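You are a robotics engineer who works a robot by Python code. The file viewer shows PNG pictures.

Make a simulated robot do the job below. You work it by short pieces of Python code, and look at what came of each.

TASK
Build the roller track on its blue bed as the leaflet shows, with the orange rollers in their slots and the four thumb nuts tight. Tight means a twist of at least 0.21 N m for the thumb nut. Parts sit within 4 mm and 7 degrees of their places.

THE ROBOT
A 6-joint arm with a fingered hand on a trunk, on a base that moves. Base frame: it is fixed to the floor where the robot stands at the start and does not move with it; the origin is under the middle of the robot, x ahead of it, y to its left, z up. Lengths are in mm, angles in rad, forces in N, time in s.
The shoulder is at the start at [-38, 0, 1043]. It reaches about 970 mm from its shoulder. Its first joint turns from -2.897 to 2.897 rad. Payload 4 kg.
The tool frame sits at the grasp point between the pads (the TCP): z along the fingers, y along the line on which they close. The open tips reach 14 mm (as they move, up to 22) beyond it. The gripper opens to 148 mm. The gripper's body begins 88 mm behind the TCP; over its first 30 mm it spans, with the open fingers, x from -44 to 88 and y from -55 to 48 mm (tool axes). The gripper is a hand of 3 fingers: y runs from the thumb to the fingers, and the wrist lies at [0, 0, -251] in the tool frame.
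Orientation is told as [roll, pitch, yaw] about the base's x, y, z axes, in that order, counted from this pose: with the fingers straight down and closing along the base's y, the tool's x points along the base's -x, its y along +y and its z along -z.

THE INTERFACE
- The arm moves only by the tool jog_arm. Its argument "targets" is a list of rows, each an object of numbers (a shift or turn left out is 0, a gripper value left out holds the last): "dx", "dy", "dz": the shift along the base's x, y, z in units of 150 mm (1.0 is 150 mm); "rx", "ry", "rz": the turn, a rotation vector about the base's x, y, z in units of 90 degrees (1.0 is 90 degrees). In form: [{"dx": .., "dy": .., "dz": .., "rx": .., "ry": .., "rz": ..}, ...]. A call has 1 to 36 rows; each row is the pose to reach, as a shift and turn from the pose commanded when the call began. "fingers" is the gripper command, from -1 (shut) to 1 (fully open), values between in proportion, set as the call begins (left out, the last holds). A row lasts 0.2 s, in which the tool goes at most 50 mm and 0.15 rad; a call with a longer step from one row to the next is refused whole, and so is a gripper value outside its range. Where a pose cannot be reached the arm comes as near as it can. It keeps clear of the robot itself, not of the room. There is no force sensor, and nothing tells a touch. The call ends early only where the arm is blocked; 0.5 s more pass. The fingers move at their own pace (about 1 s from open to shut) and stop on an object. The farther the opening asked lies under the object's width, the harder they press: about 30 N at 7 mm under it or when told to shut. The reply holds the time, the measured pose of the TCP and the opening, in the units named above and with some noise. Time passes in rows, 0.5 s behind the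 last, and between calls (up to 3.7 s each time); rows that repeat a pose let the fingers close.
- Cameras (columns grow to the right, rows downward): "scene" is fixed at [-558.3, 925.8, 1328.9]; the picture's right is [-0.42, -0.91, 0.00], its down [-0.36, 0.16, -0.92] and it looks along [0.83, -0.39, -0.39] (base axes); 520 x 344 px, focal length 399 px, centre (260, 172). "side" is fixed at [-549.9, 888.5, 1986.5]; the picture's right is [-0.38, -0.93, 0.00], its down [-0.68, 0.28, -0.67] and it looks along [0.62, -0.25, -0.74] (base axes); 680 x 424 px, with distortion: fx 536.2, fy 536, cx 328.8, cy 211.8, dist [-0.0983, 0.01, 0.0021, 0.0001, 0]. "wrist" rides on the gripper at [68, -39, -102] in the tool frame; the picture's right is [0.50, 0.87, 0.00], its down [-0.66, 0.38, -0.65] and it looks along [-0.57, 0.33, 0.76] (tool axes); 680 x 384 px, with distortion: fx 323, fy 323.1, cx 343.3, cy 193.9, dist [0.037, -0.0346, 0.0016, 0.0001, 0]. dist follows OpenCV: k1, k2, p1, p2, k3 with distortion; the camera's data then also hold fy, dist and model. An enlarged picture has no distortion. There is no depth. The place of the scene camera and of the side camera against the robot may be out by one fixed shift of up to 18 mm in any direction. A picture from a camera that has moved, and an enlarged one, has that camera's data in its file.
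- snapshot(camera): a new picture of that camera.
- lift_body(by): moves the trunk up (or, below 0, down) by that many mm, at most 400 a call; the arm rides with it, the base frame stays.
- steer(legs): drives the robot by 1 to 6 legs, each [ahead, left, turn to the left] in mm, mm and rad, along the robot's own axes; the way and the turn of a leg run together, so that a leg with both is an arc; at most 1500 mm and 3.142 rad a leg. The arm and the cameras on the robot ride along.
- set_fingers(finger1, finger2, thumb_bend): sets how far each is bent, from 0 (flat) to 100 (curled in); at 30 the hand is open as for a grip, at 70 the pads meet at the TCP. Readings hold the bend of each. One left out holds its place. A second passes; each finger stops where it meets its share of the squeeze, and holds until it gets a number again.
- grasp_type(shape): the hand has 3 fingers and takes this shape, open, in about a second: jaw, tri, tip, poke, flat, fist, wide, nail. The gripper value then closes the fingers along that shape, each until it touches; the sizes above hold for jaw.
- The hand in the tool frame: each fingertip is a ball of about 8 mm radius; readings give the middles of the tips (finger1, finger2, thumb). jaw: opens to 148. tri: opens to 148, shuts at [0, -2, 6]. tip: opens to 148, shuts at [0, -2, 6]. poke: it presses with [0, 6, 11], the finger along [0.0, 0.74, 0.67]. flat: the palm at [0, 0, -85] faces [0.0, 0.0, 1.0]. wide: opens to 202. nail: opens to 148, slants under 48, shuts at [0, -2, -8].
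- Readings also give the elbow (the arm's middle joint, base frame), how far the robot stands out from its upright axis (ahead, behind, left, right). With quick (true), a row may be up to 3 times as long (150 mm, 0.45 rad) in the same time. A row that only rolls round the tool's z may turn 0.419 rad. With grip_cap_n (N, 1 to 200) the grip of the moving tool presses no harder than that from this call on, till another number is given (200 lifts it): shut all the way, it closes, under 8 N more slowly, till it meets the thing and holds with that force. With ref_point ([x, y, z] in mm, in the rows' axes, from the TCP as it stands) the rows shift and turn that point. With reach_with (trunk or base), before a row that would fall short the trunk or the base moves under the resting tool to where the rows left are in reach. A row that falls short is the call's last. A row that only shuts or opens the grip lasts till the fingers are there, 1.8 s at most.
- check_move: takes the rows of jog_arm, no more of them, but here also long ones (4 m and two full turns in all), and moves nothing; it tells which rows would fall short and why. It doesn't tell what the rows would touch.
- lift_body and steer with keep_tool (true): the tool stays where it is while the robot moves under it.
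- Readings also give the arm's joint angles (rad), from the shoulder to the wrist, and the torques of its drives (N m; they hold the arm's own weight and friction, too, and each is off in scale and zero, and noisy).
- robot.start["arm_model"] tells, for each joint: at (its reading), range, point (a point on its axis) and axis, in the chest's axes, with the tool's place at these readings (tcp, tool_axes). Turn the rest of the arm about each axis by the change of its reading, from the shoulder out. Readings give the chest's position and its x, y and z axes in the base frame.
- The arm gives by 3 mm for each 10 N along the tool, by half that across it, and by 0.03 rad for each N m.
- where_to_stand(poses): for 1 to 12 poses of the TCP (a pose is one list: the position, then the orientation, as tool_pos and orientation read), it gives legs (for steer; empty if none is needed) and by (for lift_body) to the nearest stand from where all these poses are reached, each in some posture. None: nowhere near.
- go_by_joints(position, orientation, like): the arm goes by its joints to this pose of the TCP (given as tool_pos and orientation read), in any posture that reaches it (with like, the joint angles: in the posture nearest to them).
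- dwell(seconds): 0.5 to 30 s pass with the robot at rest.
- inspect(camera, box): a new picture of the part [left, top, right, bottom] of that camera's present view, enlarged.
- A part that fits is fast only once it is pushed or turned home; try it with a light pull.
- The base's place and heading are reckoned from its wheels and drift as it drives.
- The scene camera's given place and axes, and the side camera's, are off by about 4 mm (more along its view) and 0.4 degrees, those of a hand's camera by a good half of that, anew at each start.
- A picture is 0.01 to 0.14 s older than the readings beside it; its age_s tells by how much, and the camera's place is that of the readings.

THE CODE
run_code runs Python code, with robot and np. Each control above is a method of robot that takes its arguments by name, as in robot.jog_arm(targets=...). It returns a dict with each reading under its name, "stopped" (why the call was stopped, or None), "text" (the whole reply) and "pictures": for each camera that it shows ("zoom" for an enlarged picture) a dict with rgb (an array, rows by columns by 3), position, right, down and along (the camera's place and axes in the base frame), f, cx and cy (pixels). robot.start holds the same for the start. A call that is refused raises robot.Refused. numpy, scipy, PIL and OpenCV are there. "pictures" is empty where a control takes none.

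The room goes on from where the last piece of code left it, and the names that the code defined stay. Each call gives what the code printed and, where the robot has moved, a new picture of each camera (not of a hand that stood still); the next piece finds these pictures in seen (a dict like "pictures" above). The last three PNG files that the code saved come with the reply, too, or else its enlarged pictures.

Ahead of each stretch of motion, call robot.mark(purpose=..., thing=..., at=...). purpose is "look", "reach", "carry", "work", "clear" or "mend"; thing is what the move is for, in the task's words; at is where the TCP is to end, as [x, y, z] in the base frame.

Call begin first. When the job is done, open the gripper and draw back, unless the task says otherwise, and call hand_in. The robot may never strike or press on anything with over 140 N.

Request:
begin()

```text
The code runs in /workdir/runs/start0.
time: 0.0
tool_pos: [394.0, 14.0, 1033.3]
orientation: [-0.001, 0.0, 0.0]
gripper_width: 147.9
shape: jaw
bend: [30.0, 30.0, 30.0]
fingertips: [[70.6, 41.6, 6.3], [-71.3, 41.0, 6.4], [0.2, -81.7, 6.0]]
joint angles: [-0.035, 0.0, 0.0, 1.852, -0.007, 1.107, -1.532]
joint torques: [-0.42, -9.21, 0.38, -8.33, 0.06, -0.03, 0.0]
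elbow: [68.8, 0.6, 1402.5]
trunk travel left (down, up): [-194.0, 123.0]
robot x, y, heading: [1.8, -2.2, 0.001]
stands out: [476.0, 310.0, 383.0, 260.0]
chest position: [-66.1, -0.6, 1048.6]
chest axes: [[0.9835, 0.0, -0.1811], [0.0, 1.0, 0.0], [0.1811, 0.0, 0.9835]]
at 0 s; pictures: scene, wrist, side
```

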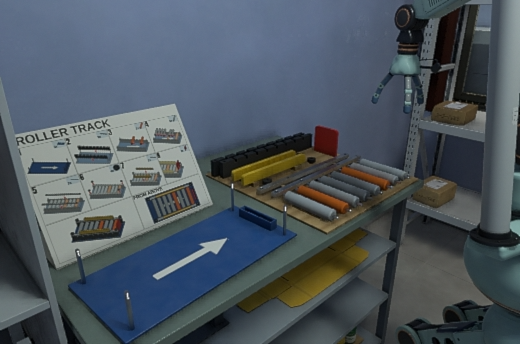

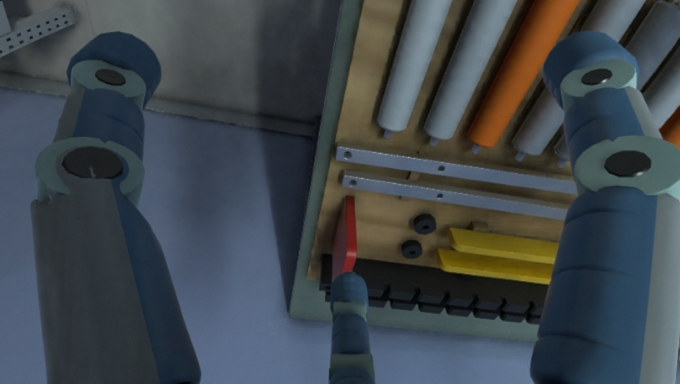

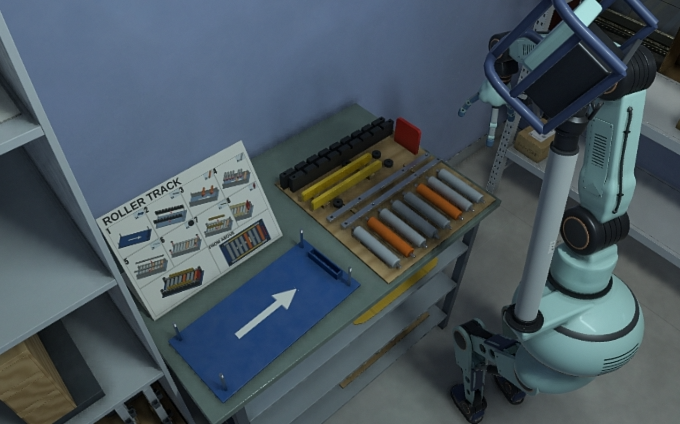

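```python
from PIL import Image
import cv2
print(robot.start.keys())
print(robot.start['arm_model'])
for k,v in robot.start['pictures'].items():
    print(k,{a:b for a,b in v.items() if a!='rgb'})
def insp(cam,box,name):
    r=robot.inspect(camera=cam,box=box)
    p=r['pictures']['zoom']
    Image.fromarray(p['rgb']).save(name+'.png')
    print(name,p['rgb'].shape,{a:b for a,b in p.items() if a!='rgb'})
    return p
z1=insp('scene',[5,95,215,275],'l1')
z2=insp('side',[90,135,290,325],'l2')
z3=insp('side',[270,105,500,290],'l3')
```

```text
dict_keys(['stopped', 'text', 'time', 'tool_pos', 'orientation', 'gripper_width', 'shape', 'bend', 'fingertips', 'joint angles', 'joint torques', 'elbow', 'trunk travel left (down, up)', 'robot x, y, heading', 'stands out', 'chest position', 'chest axes', 'pictures', 'arm_model'])
{'at': [-0.03491, 0.00035, 0.0, 1.85214, -0.00716, 1.10706, -1.53327], 'range': [[-2.86234, 2.86234], [-1.46608, 2.05949], [0.0, 0.0], [0.03491, 2.56563], [-2.86234, 2.86234], [-2.00713, 2.00713], [-3.00197, 3.00197]], 'point': [[30.0, 0.0, -167.5], [30.0, 0.0, 0.0], [30.0, 0.0, 112.3], [68.1, 1.3, 374.4], [184.9, 5.4, 380.2], [410.5, 13.3, 314.8], [423.1, 13.3, 246.0]], 'axis': [[0.0, 0.0, -1.0], [-0.0349, 0.9994, 0.0], [0.0, 0.0, 0.0], [-0.0349, 0.9994, 0.0], [0.96, 0.0335, -0.2781], [-0.0369, 0.9993, -0.0068], [0.1811, 0.0, -0.9835]], 'slides': [False, False, False, False, False, False, False], 'tcp': [455.9, 13.3, 68.3], 'tool_axes': [[-0.9835, 0.0001, -0.1811], [0.0001, 1.0, 0.0], [0.1811, 0.0, -0.9835]]}
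scene {'position': array([-558.3,  925.8, 1328.9]), 'right': array([-0.4205, -0.9073,  0.    ]), 'down': array([-0.3553,  0.1647, -0.9201]), 'along': array([ 0.8348, -0.3869, -0.3916]), 'f': 399.3, 'cx': 260.0, 'cy': 172.0, 'age_s': 0.071}
wrist {'position': array([ 326.3,  -25.6, 1133. ]), 'right': array([-5.003e-01,  8.658e-01, -7.000e-04]), 'down': array([0.6553, 0.3792, 0.6533]), 'along': array([ 0.5659,  0.3264, -0.757 ]), 'f': 323.0, 'cx': 343.3, 'cy': 193.9, 'fy': 323.1, 'dist': array([ 0.037 , -0.0346,  0.0016,  0.0001,  0.    ]), 'model': 'radial', 'age_s': 0.029}
side {'position': array([-549.9,  888.5, 1986.5]), 'right': array([-0.3779, -0.9258,  0.    ]), 'down': array([-0.6844,  0.2793, -0.6735]), 'along': array([ 0.6236, -0.2545, -0.7392]), 'f': 536.2, 'cx': 328.8, 'cy': 211.8, 'fy': 536.0, 'dist': array([-0.0983,  0.01  ,  0.0021,  0.0001,  0.    ]), 'model': 'radial', 'age_s': 0.068}
l1 (344, 520, 3) {'position': array([-558.3,  925.8, 1328.9]), 'right': array([-0.4205, -0.9073,  0.    ]), 'down': array([-0.3553,  0.1647, -0.9201]), 'along': array([ 0.8348, -0.3869, -0.3916]), 'f': 763.1, 'cx': 496.9, 'cy': 147.2, 'age_s': 0.071}
l2 (423, 680, 3) {'position': array([-549.9,  888.5, 1986.5]), 'right': array([-0.3779, -0.9258,  0.    ]), 'down': array([-0.6844,  0.2793, -0.6735]), 'along': array([ 0.6236, -0.2545, -0.7392]), 'f': 1167.0, 'cx': 648.3, 'cy': 171.5, 'age_s': 0.068}
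l3 (423, 680, 3) {'position': array([-549.9,  888.5, 1986.5]), 'right': array([-0.3779, -0.9258,  0.    ]), 'down': array([-0.6844,  0.2793, -0.6735]), 'along': array([ 0.6236, -0.2545, -0.7392]), 'f': 1210.6, 'cx': 210.6, 'cy': 245.0, 'age_s': 0.068}
at 0 s; pictures: l1.png, l2.png, l3.png
```

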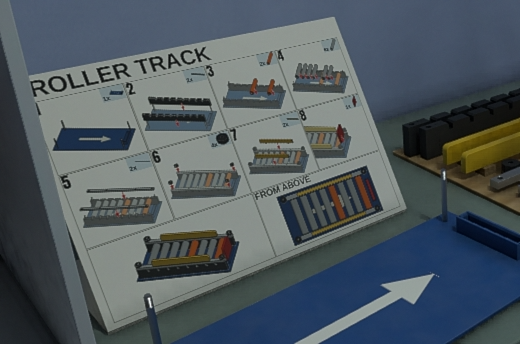

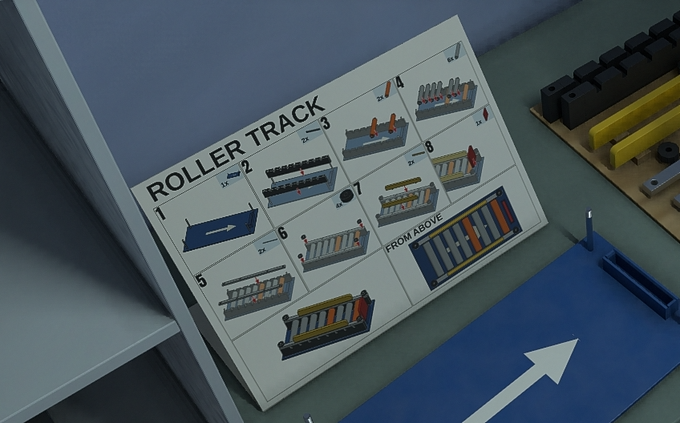

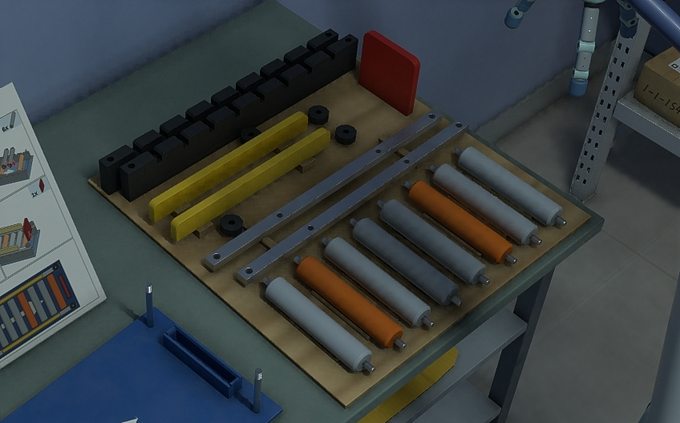

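```python
def insp(cam,box,name,up=2,pr=False):
    r=robot.inspect(camera=cam,box=box)
    p=r['pictures']['zoom']
    im=Image.fromarray(p['rgb'])
    if up!=1: im=im.resize((im.width*up,im.height*up),Image.LANCZOS)
    im.save(name+'.png')
    if pr: print(name,p['rgb'].shape,{a:b for a,b in p.items() if a!='rgb'})
    return p
z1=insp('scene',[20,125,110,185],'l1')
z2=insp('scene',[100,108,190,168],'l2')
z3=insp('scene',[120,165,210,225],'l3')
```

```text
at 0 s; pictures: l1.png, l2.png, l3.png
```

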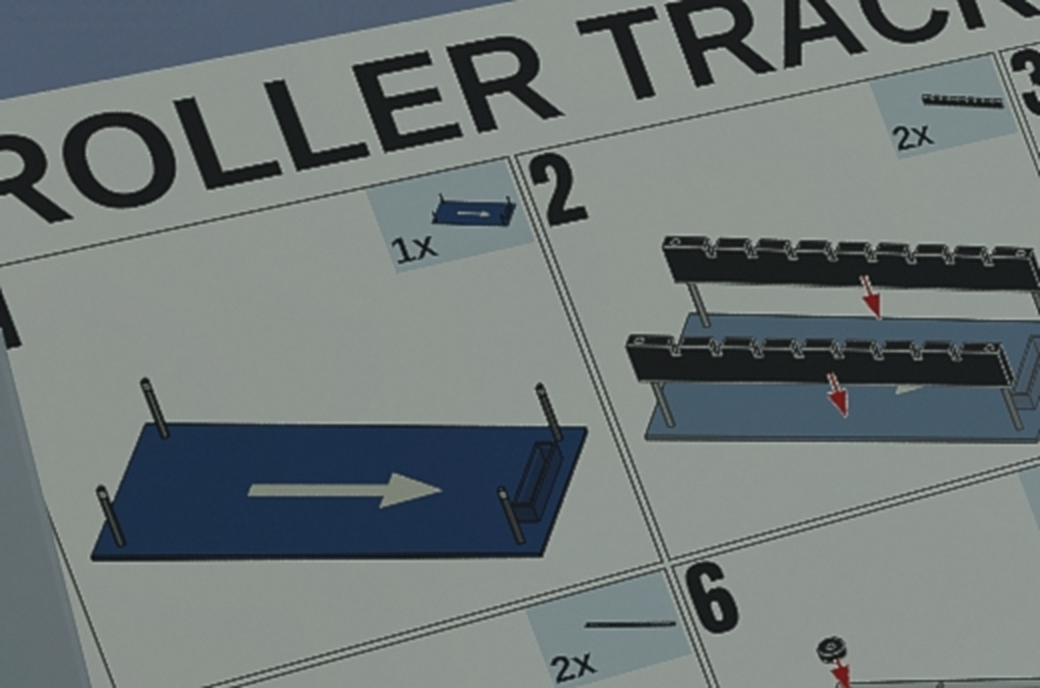

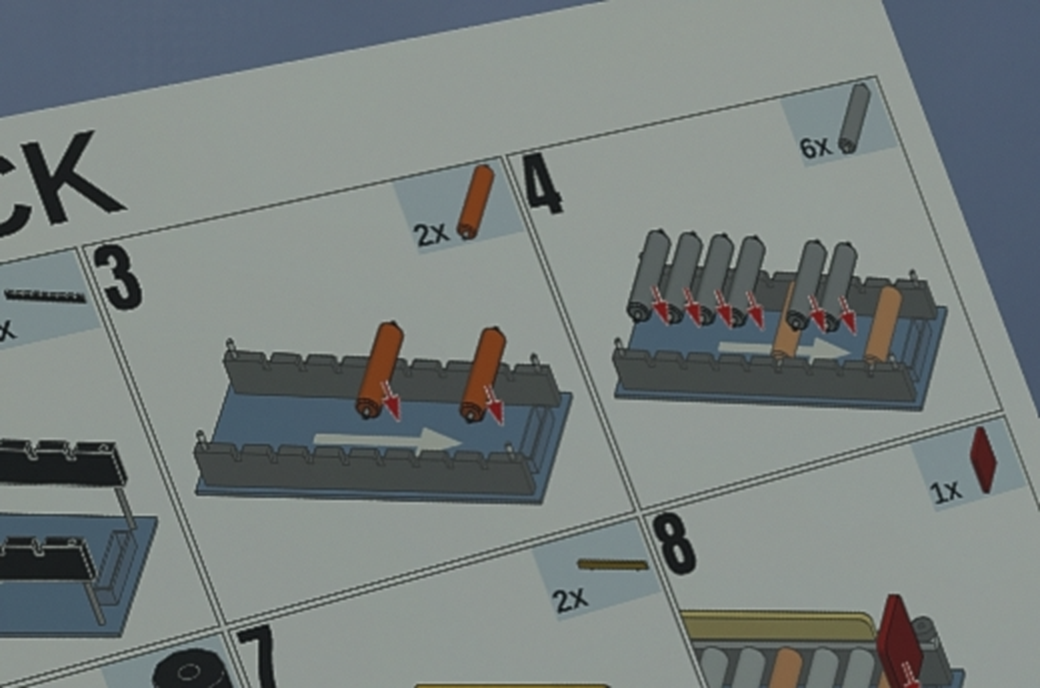

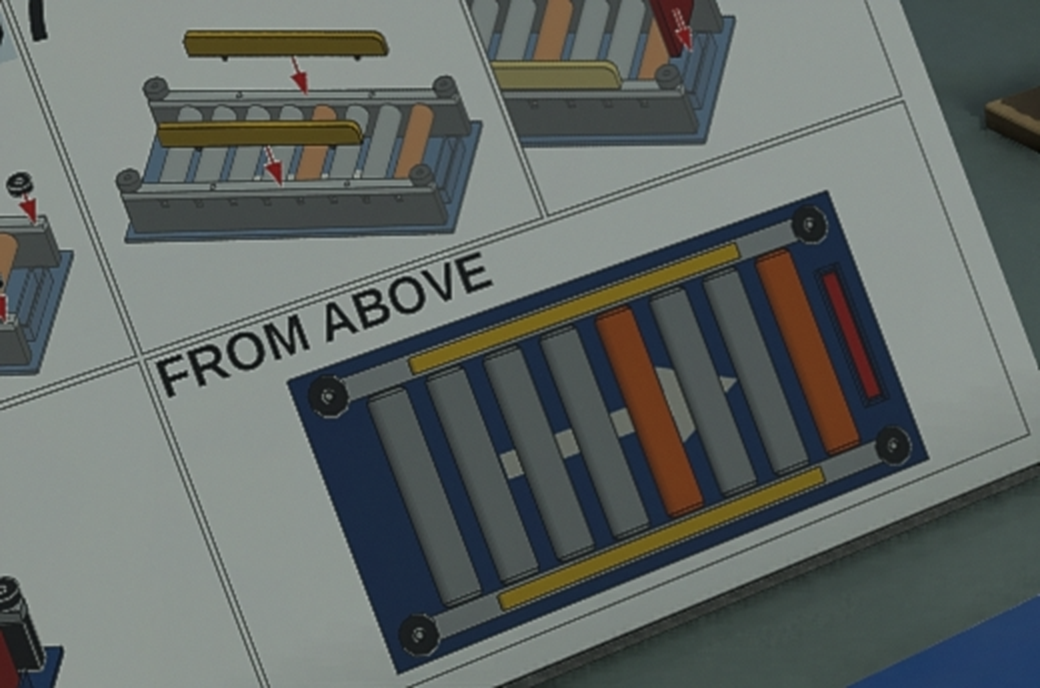

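```python
z1=insp('scene',[35,170,135,250],'l1')
z2=insp('side',[200,200,290,275],'l2')
z3=insp('side',[170,155,270,235],'l3')
```

```text
at 0 s; pictures: l1.png, l2.png, l3.png
```

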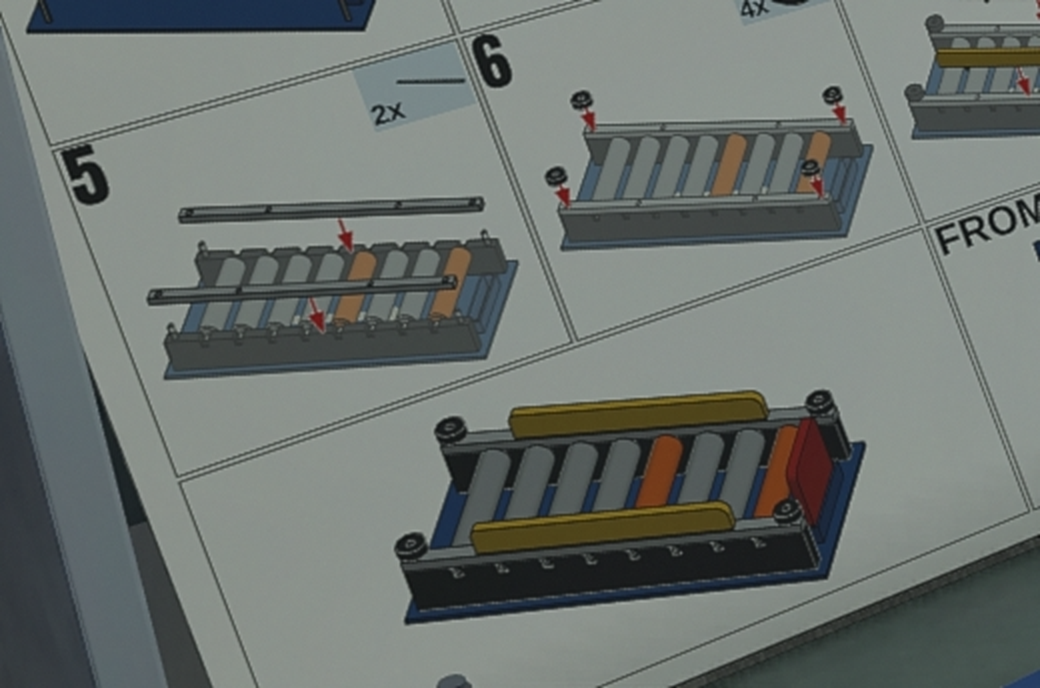

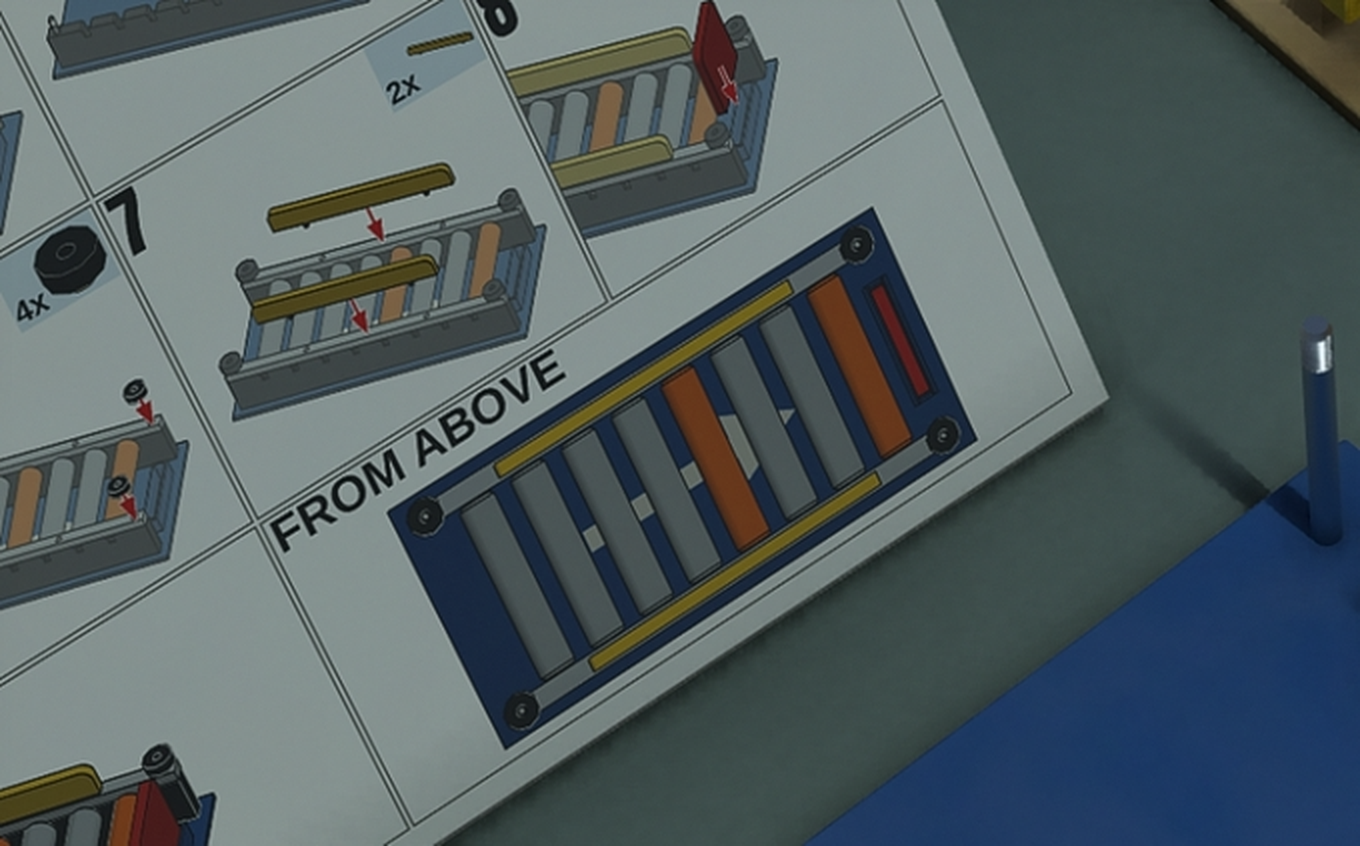

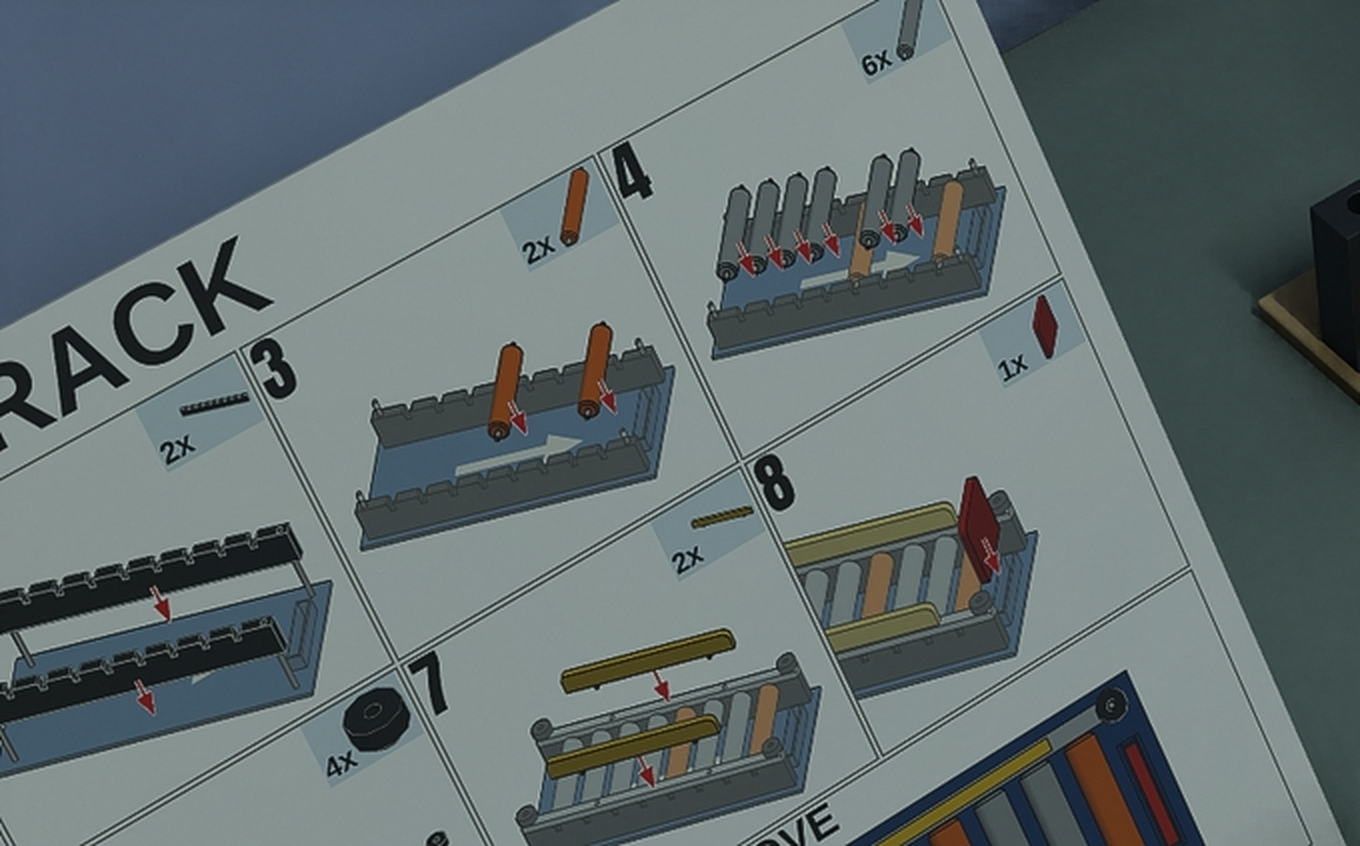

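```python
z1=insp('side',[272,150,372,225],'l1')
z2=insp('side',[345,108,445,183],'l2')
z3=insp('side',[320,190,420,285],'l3')
```

```text
at 0 s; pictures: l1.png, l2.png, l3.png
```

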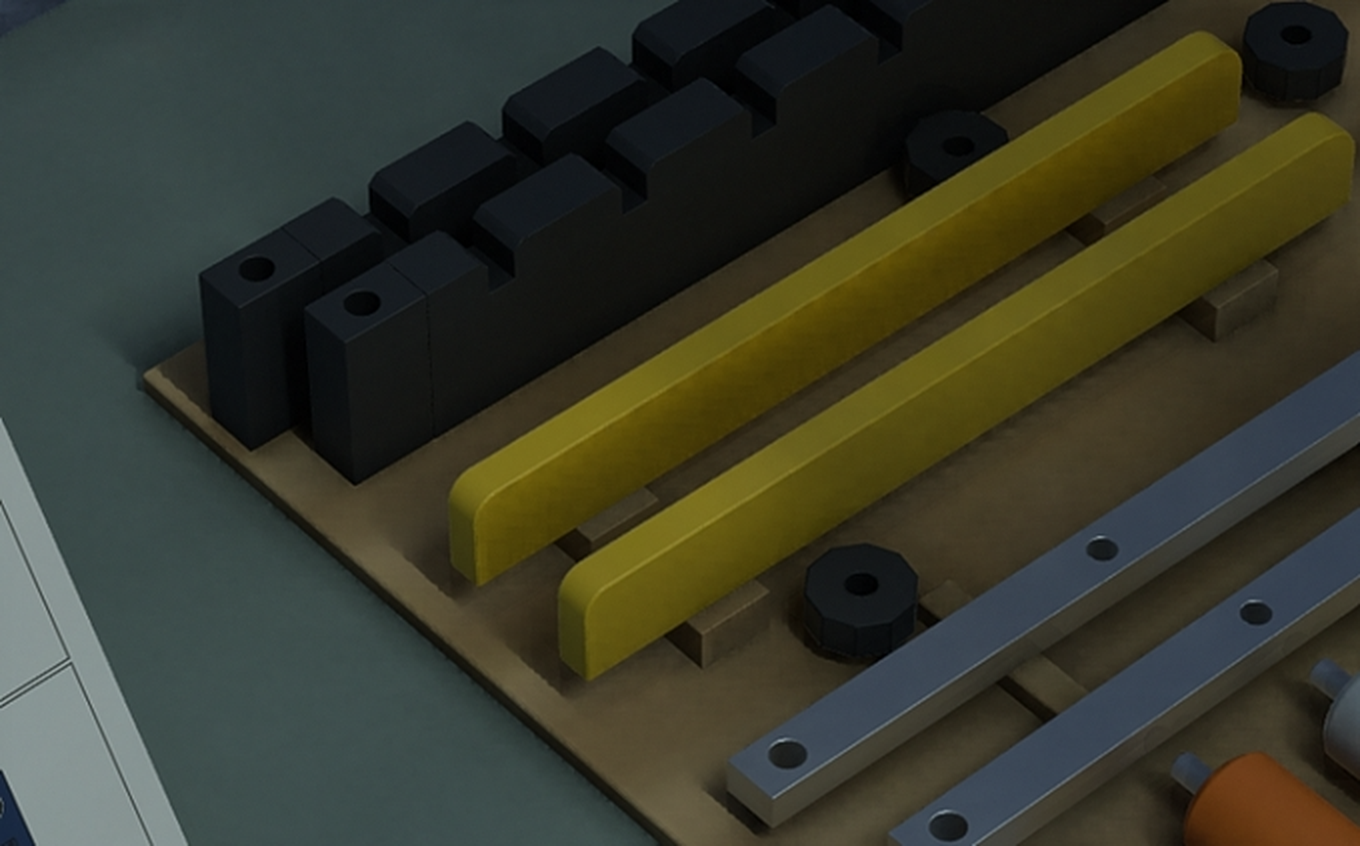

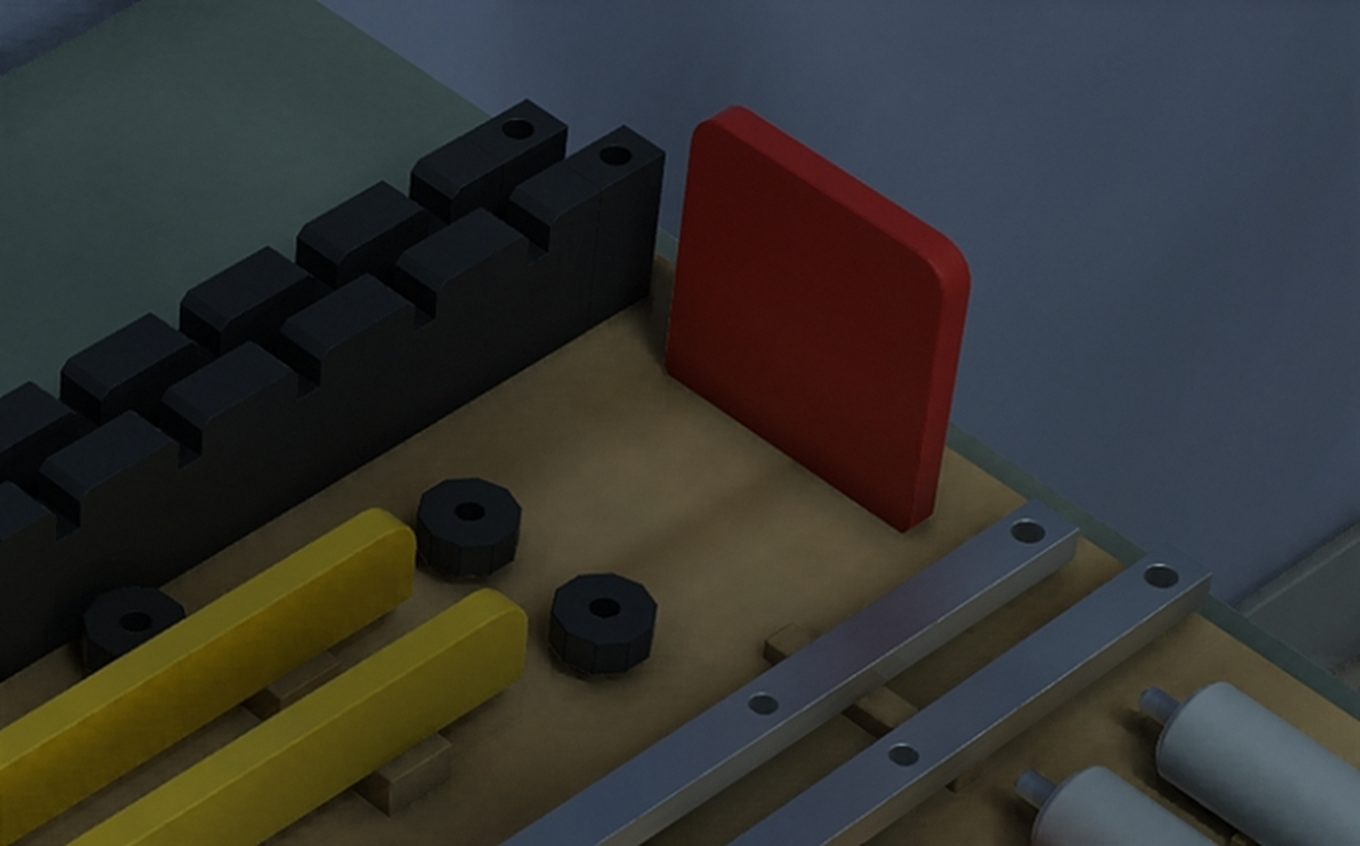

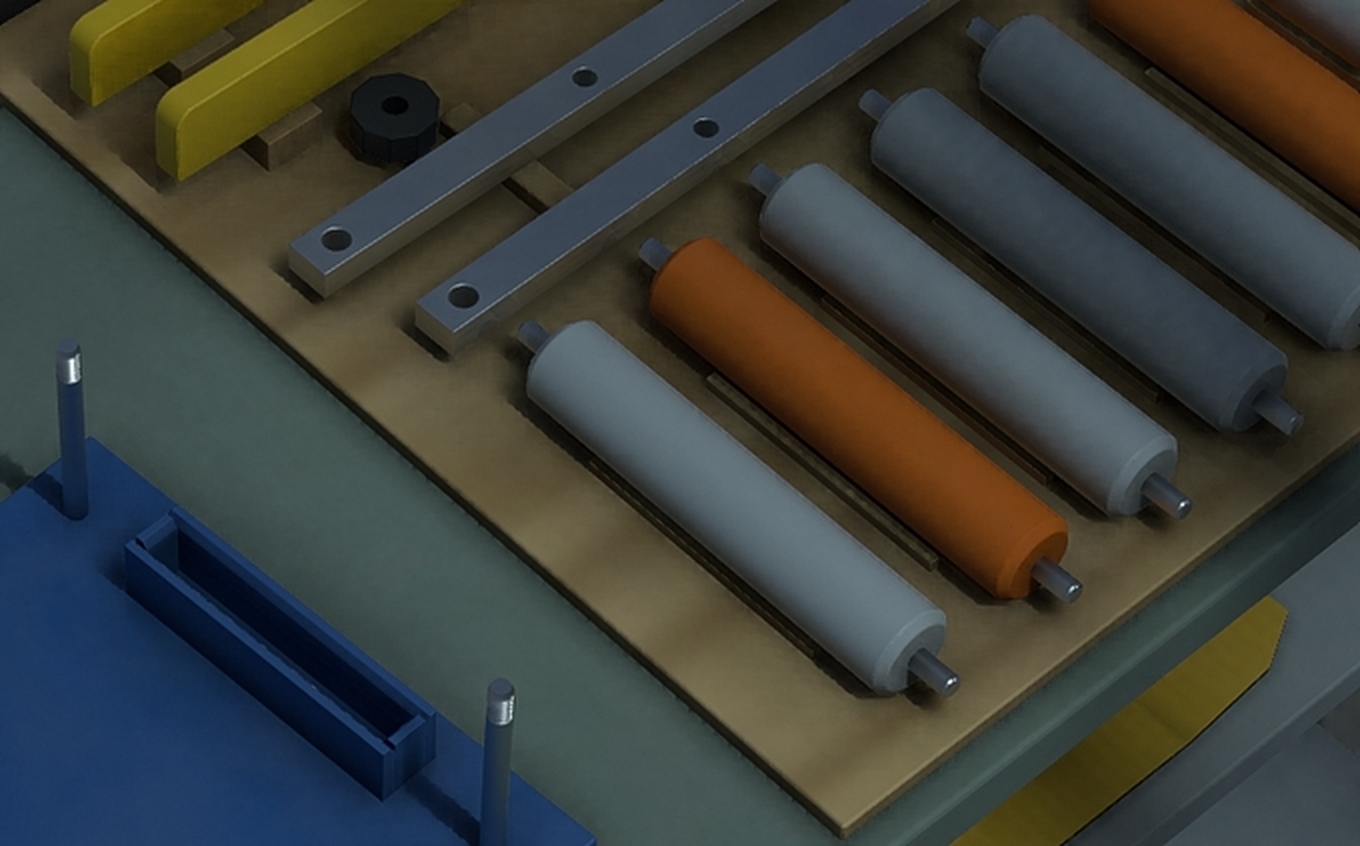

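```python
z1=insp('scene',[200,130,300,205],'l1')
z2=insp('scene',[270,118,370,190],'l2')
z3=insp('scene',[280,150,425,240],'l3')
```

```text
at 0 s; pictures: l1.png, l2.png, l3.png
```

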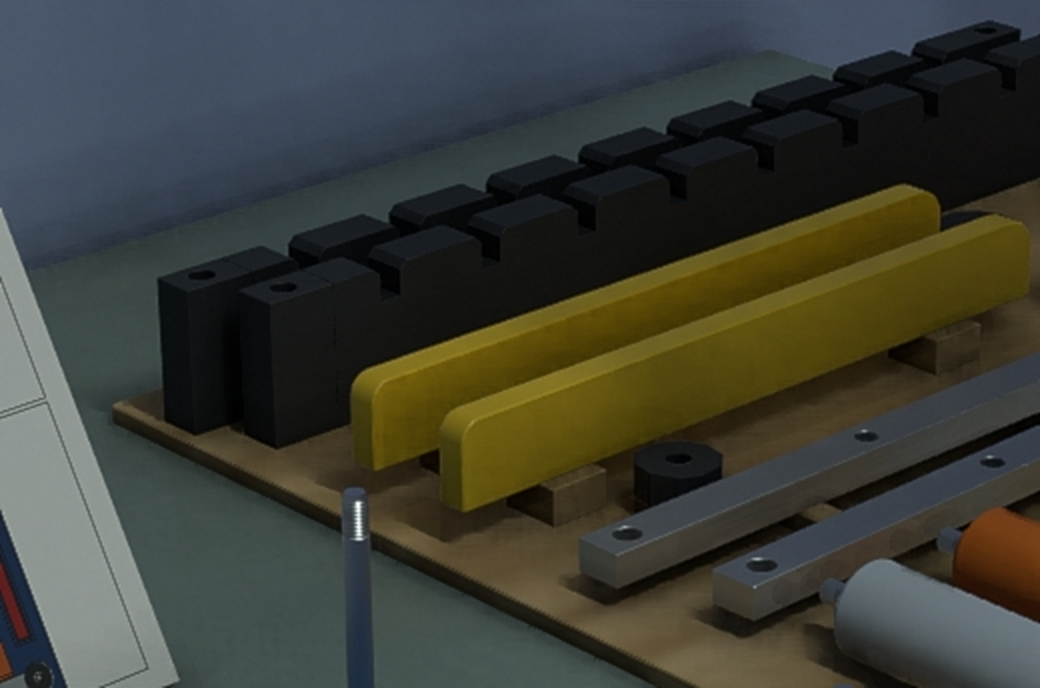

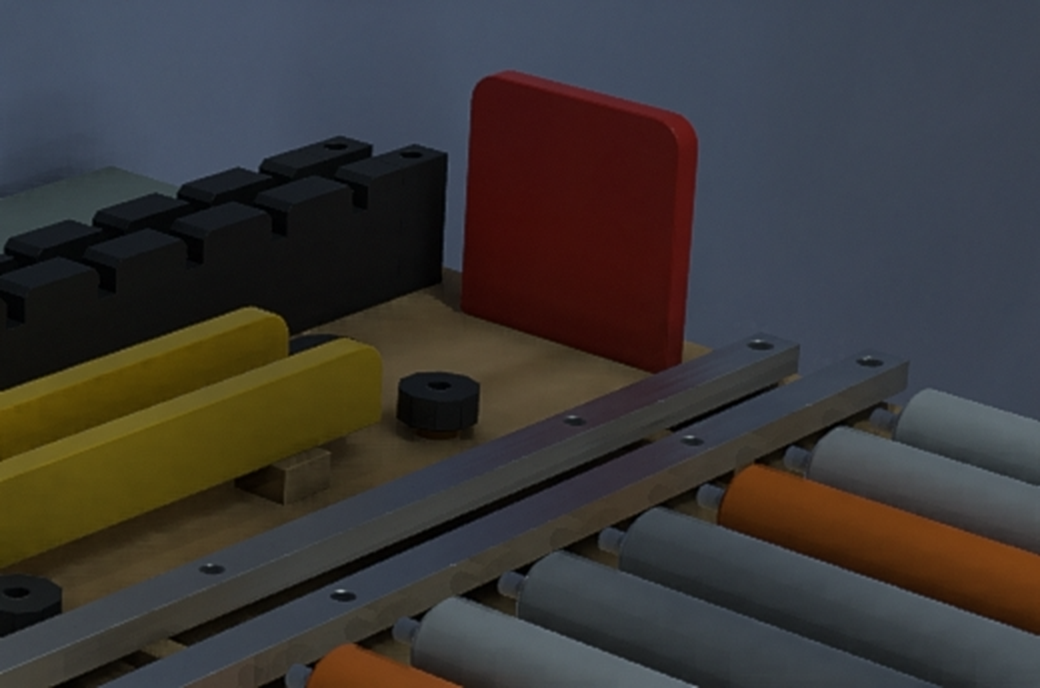

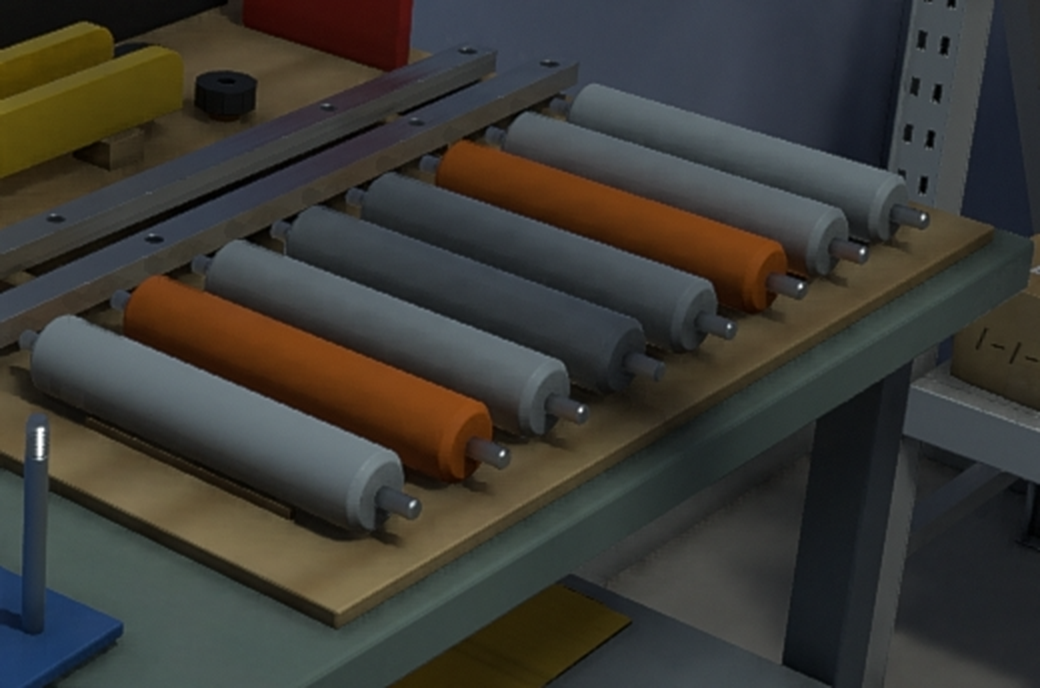

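```python
z1=insp('wrist',[310,130,560,330],'l1')
z2=insp('side',[280,220,380,300],'l2')
z3=insp('side',[155,310,265,410],'l3')
```

```text
at 0 s; pictures: l1.png, l2.png, l3.png
```

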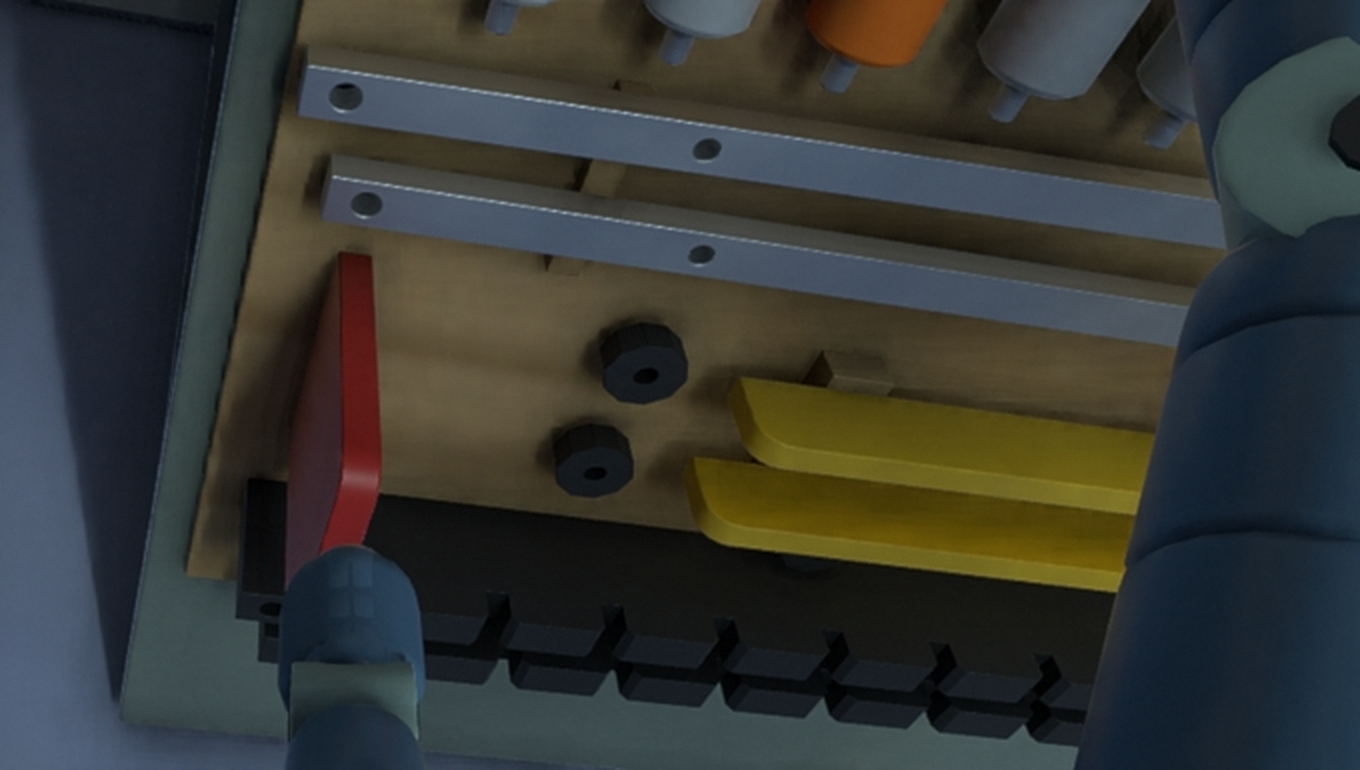

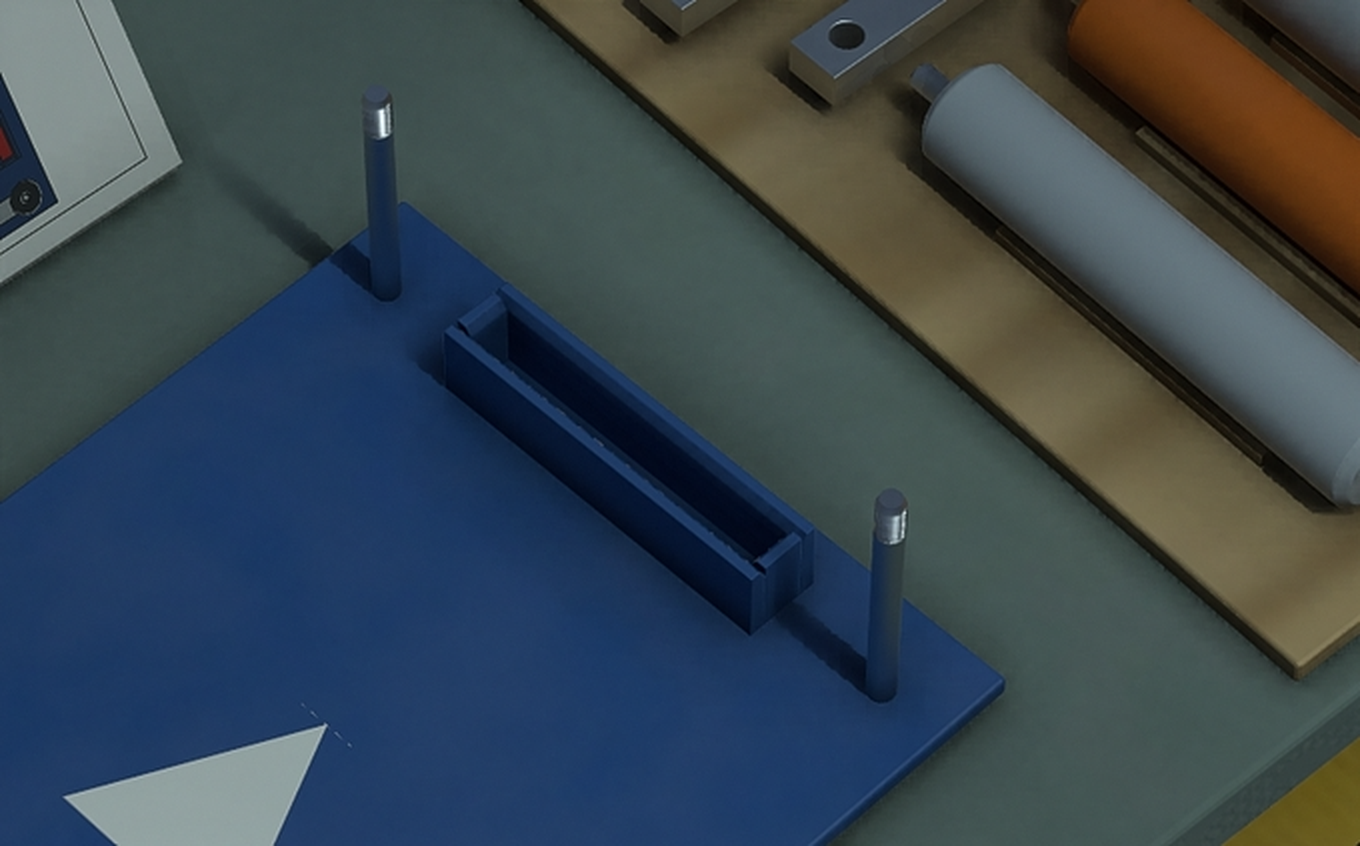

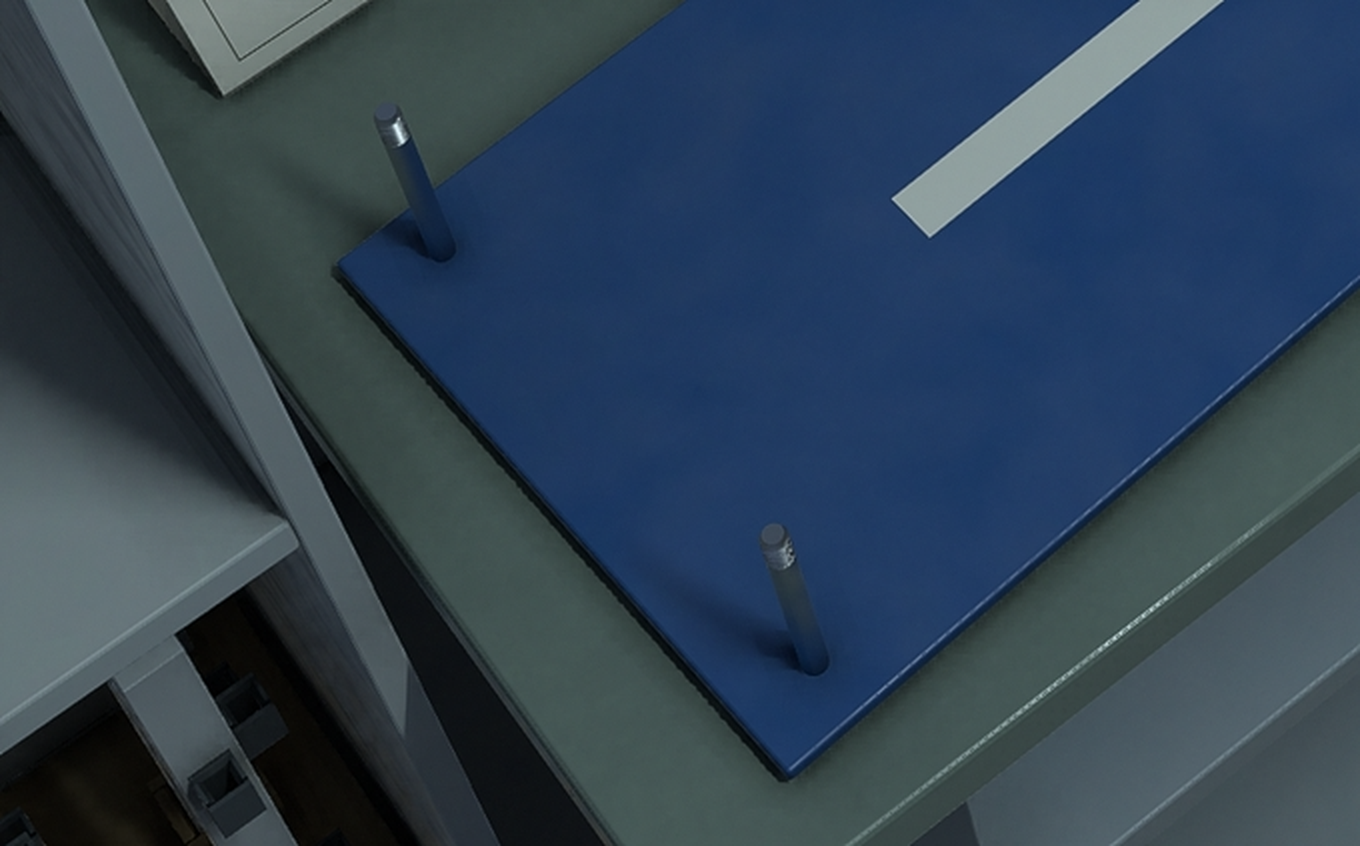

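```python
from PIL import ImageDraw, ImageEnhance
from scipy.spatial.transform import Rotation as Rot
from scipy.optimize import least_squares
np.set_printoptions(precision=2,suppress=True,linewidth=160)
P={}
def Z(cam,box,name,up=2,gain=1.0,gamma=1.0,save=True):
    r=robot.inspect(camera=cam,box=[float(b) for b in box])
    p=r['pictures']['zoom']; p['cam']=cam; p['up']=up
    p['rd']={k:v for k,v in r.items() if k not in('pictures','text')}
    P[name]=p
    if save: show(p,name,up,gain,gamma)
    return p
def show(p,name,up=2,gain=1.0,gamma=1.0):
    a=np.clip((p['rgb']/255.)**gamma*gain,0,1)*255
    im=Image.fromarray(a.astype(np.uint8))
    if up!=1: im=im.resize((im.width*up,im.height*up),Image.BICUBIC)
    im.save(name+'.png'); return im
def ray(p,u,v):
    x=(u-p['cx'])/p['f']; y=(v-p['cy'])/p.get('fy',p['f'])
    if 'dist' in p:
        x,y=cv2.undistortPoints(np.array([[[x,y]]],float),np.eye(3),np.array(p['dist'],float))[0,0]
    d=p['along']+x*p['right']+y*p['down']
    return np.array(p['position'],float),d/np.linalg.norm(d)
def proj(p,X):
    X=np.atleast_2d(X)-p['position']
    z=X@p['along']; x=X@p['right']/z; y=X@p['down']/z
    if 'dist' in p:
        k1,k2,p1,p2,k3=p['dist']; r2=x*x+y*y; q=1+k1*r2+k2*r2*r2+k3*r2**3
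        x,y=x*q+2*p1*x*y+p2*(r2+2*x*x), y*q+p1*(r2+2*y*y)+2*p2*x*y
    return np.c_[p['cx']+p['f']*x,p['cy']+p.get('fy',p['f'])*y]
def tri(rays):
    A=np.zeros((3,3));b=np.zeros(3)
    for o,d in rays:
        M=np.eye(3)-np.outer(d,d);A+=M;b+=M@o
    X=np.linalg.solve(A,b)
    return X,[round(float(np.linalg.norm(np.cross(X-o,d))),2) for o,d in rays]
def onz(r,z):
    o,d=r; return o+d*(z-o[2])/d[2]
S0=robot.start['pictures']
for n,a,b in [('studFR',(233,184),(302,230)),('studNR',(285,206),(350,269)),('studFL',(78,250),(176,325)),('studNL',(128,293),(221,374)),('bedNL',(128,341),(223,403)),('boardN',(326,233),(389,283)),('boardFar',(424,181),(491,196)),('red',(317,126),(398,119))]:
    print(n,tri([ray(S0['scene'],*a),ray(S0['side'],*b)]))
print(robot.inspect(camera='side',box=[0,0,100,100]).keys())
```

```text
studFR (array([338.17, 596.17, 889.85]), [7.02, 7.02])
studNR (array([169.85, 530.64, 891.42]), [6.04, 6.04])
studFL (array([179.15, 974.59, 888.85]), [3.47, 3.47])
studNL (array([ 25.37, 906.  , 877.88]), [5.19, 5.19])
bedNL (array([ -9.9 , 920.58, 809.75]), [6.3, 6.3])
boardN (array([145.05, 426.16, 805.19]), [5.32, 5.32])
boardFar (array([295.49, -21.01, 806.29]), [26.21, 26.21])
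red (array([643.92, 148.57, 910.62]), [9.94, 9.94])
dict_keys(['stopped', 'text', '3.83 times; it has an f, cx and cy of its own', 'pictures'])
at 0 s; pictures: 020_zoom.png
```

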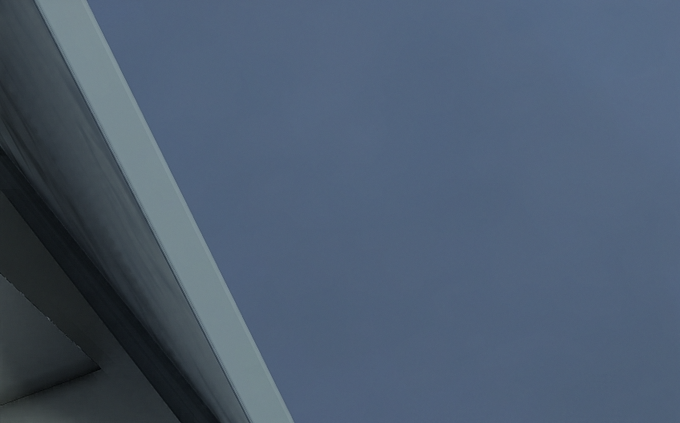

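```python
Z('side',[400,200,680,424],'a',gamma=0.8)
Z('side',[420,0,680,200],'b',gamma=0.8)
Z('scene',[300,190,520,344],'c',gamma=0.8)
print(robot.start['text'])
```

```text
time: 0.0
tool_pos: [394.0, 14.0, 1033.3]
orientation: [-0.001, 0.0, 0.0]
gripper_width: 147.9
shape: jaw
bend: [30.0, 30.0, 30.0]
fingertips: [[70.6, 41.6, 6.3], [-71.3, 41.0, 6.4], [0.2, -81.7, 6.0]]
joint angles: [-0.035, 0.0, 0.0, 1.852, -0.007, 1.107, -1.532]
joint torques: [-0.42, -9.21, 0.38, -8.33, 0.06, -0.03, 0.0]
elbow: [68.8, 0.6, 1402.5]
trunk travel left (down, up): [-194.0, 123.0]
robot x, y, heading: [1.8, -2.2, 0.001]
stands out: [476.0, 310.0, 383.0, 260.0]
chest position: [-66.1, -0.6, 1048.6]
chest axes: [[0.9835, 0.0, -0.1811], [0.0, 1.0, 0.0], [0.1811, 0.0, 0.9835]]
at 0 s; pictures: a.png, b.png, c.png
```

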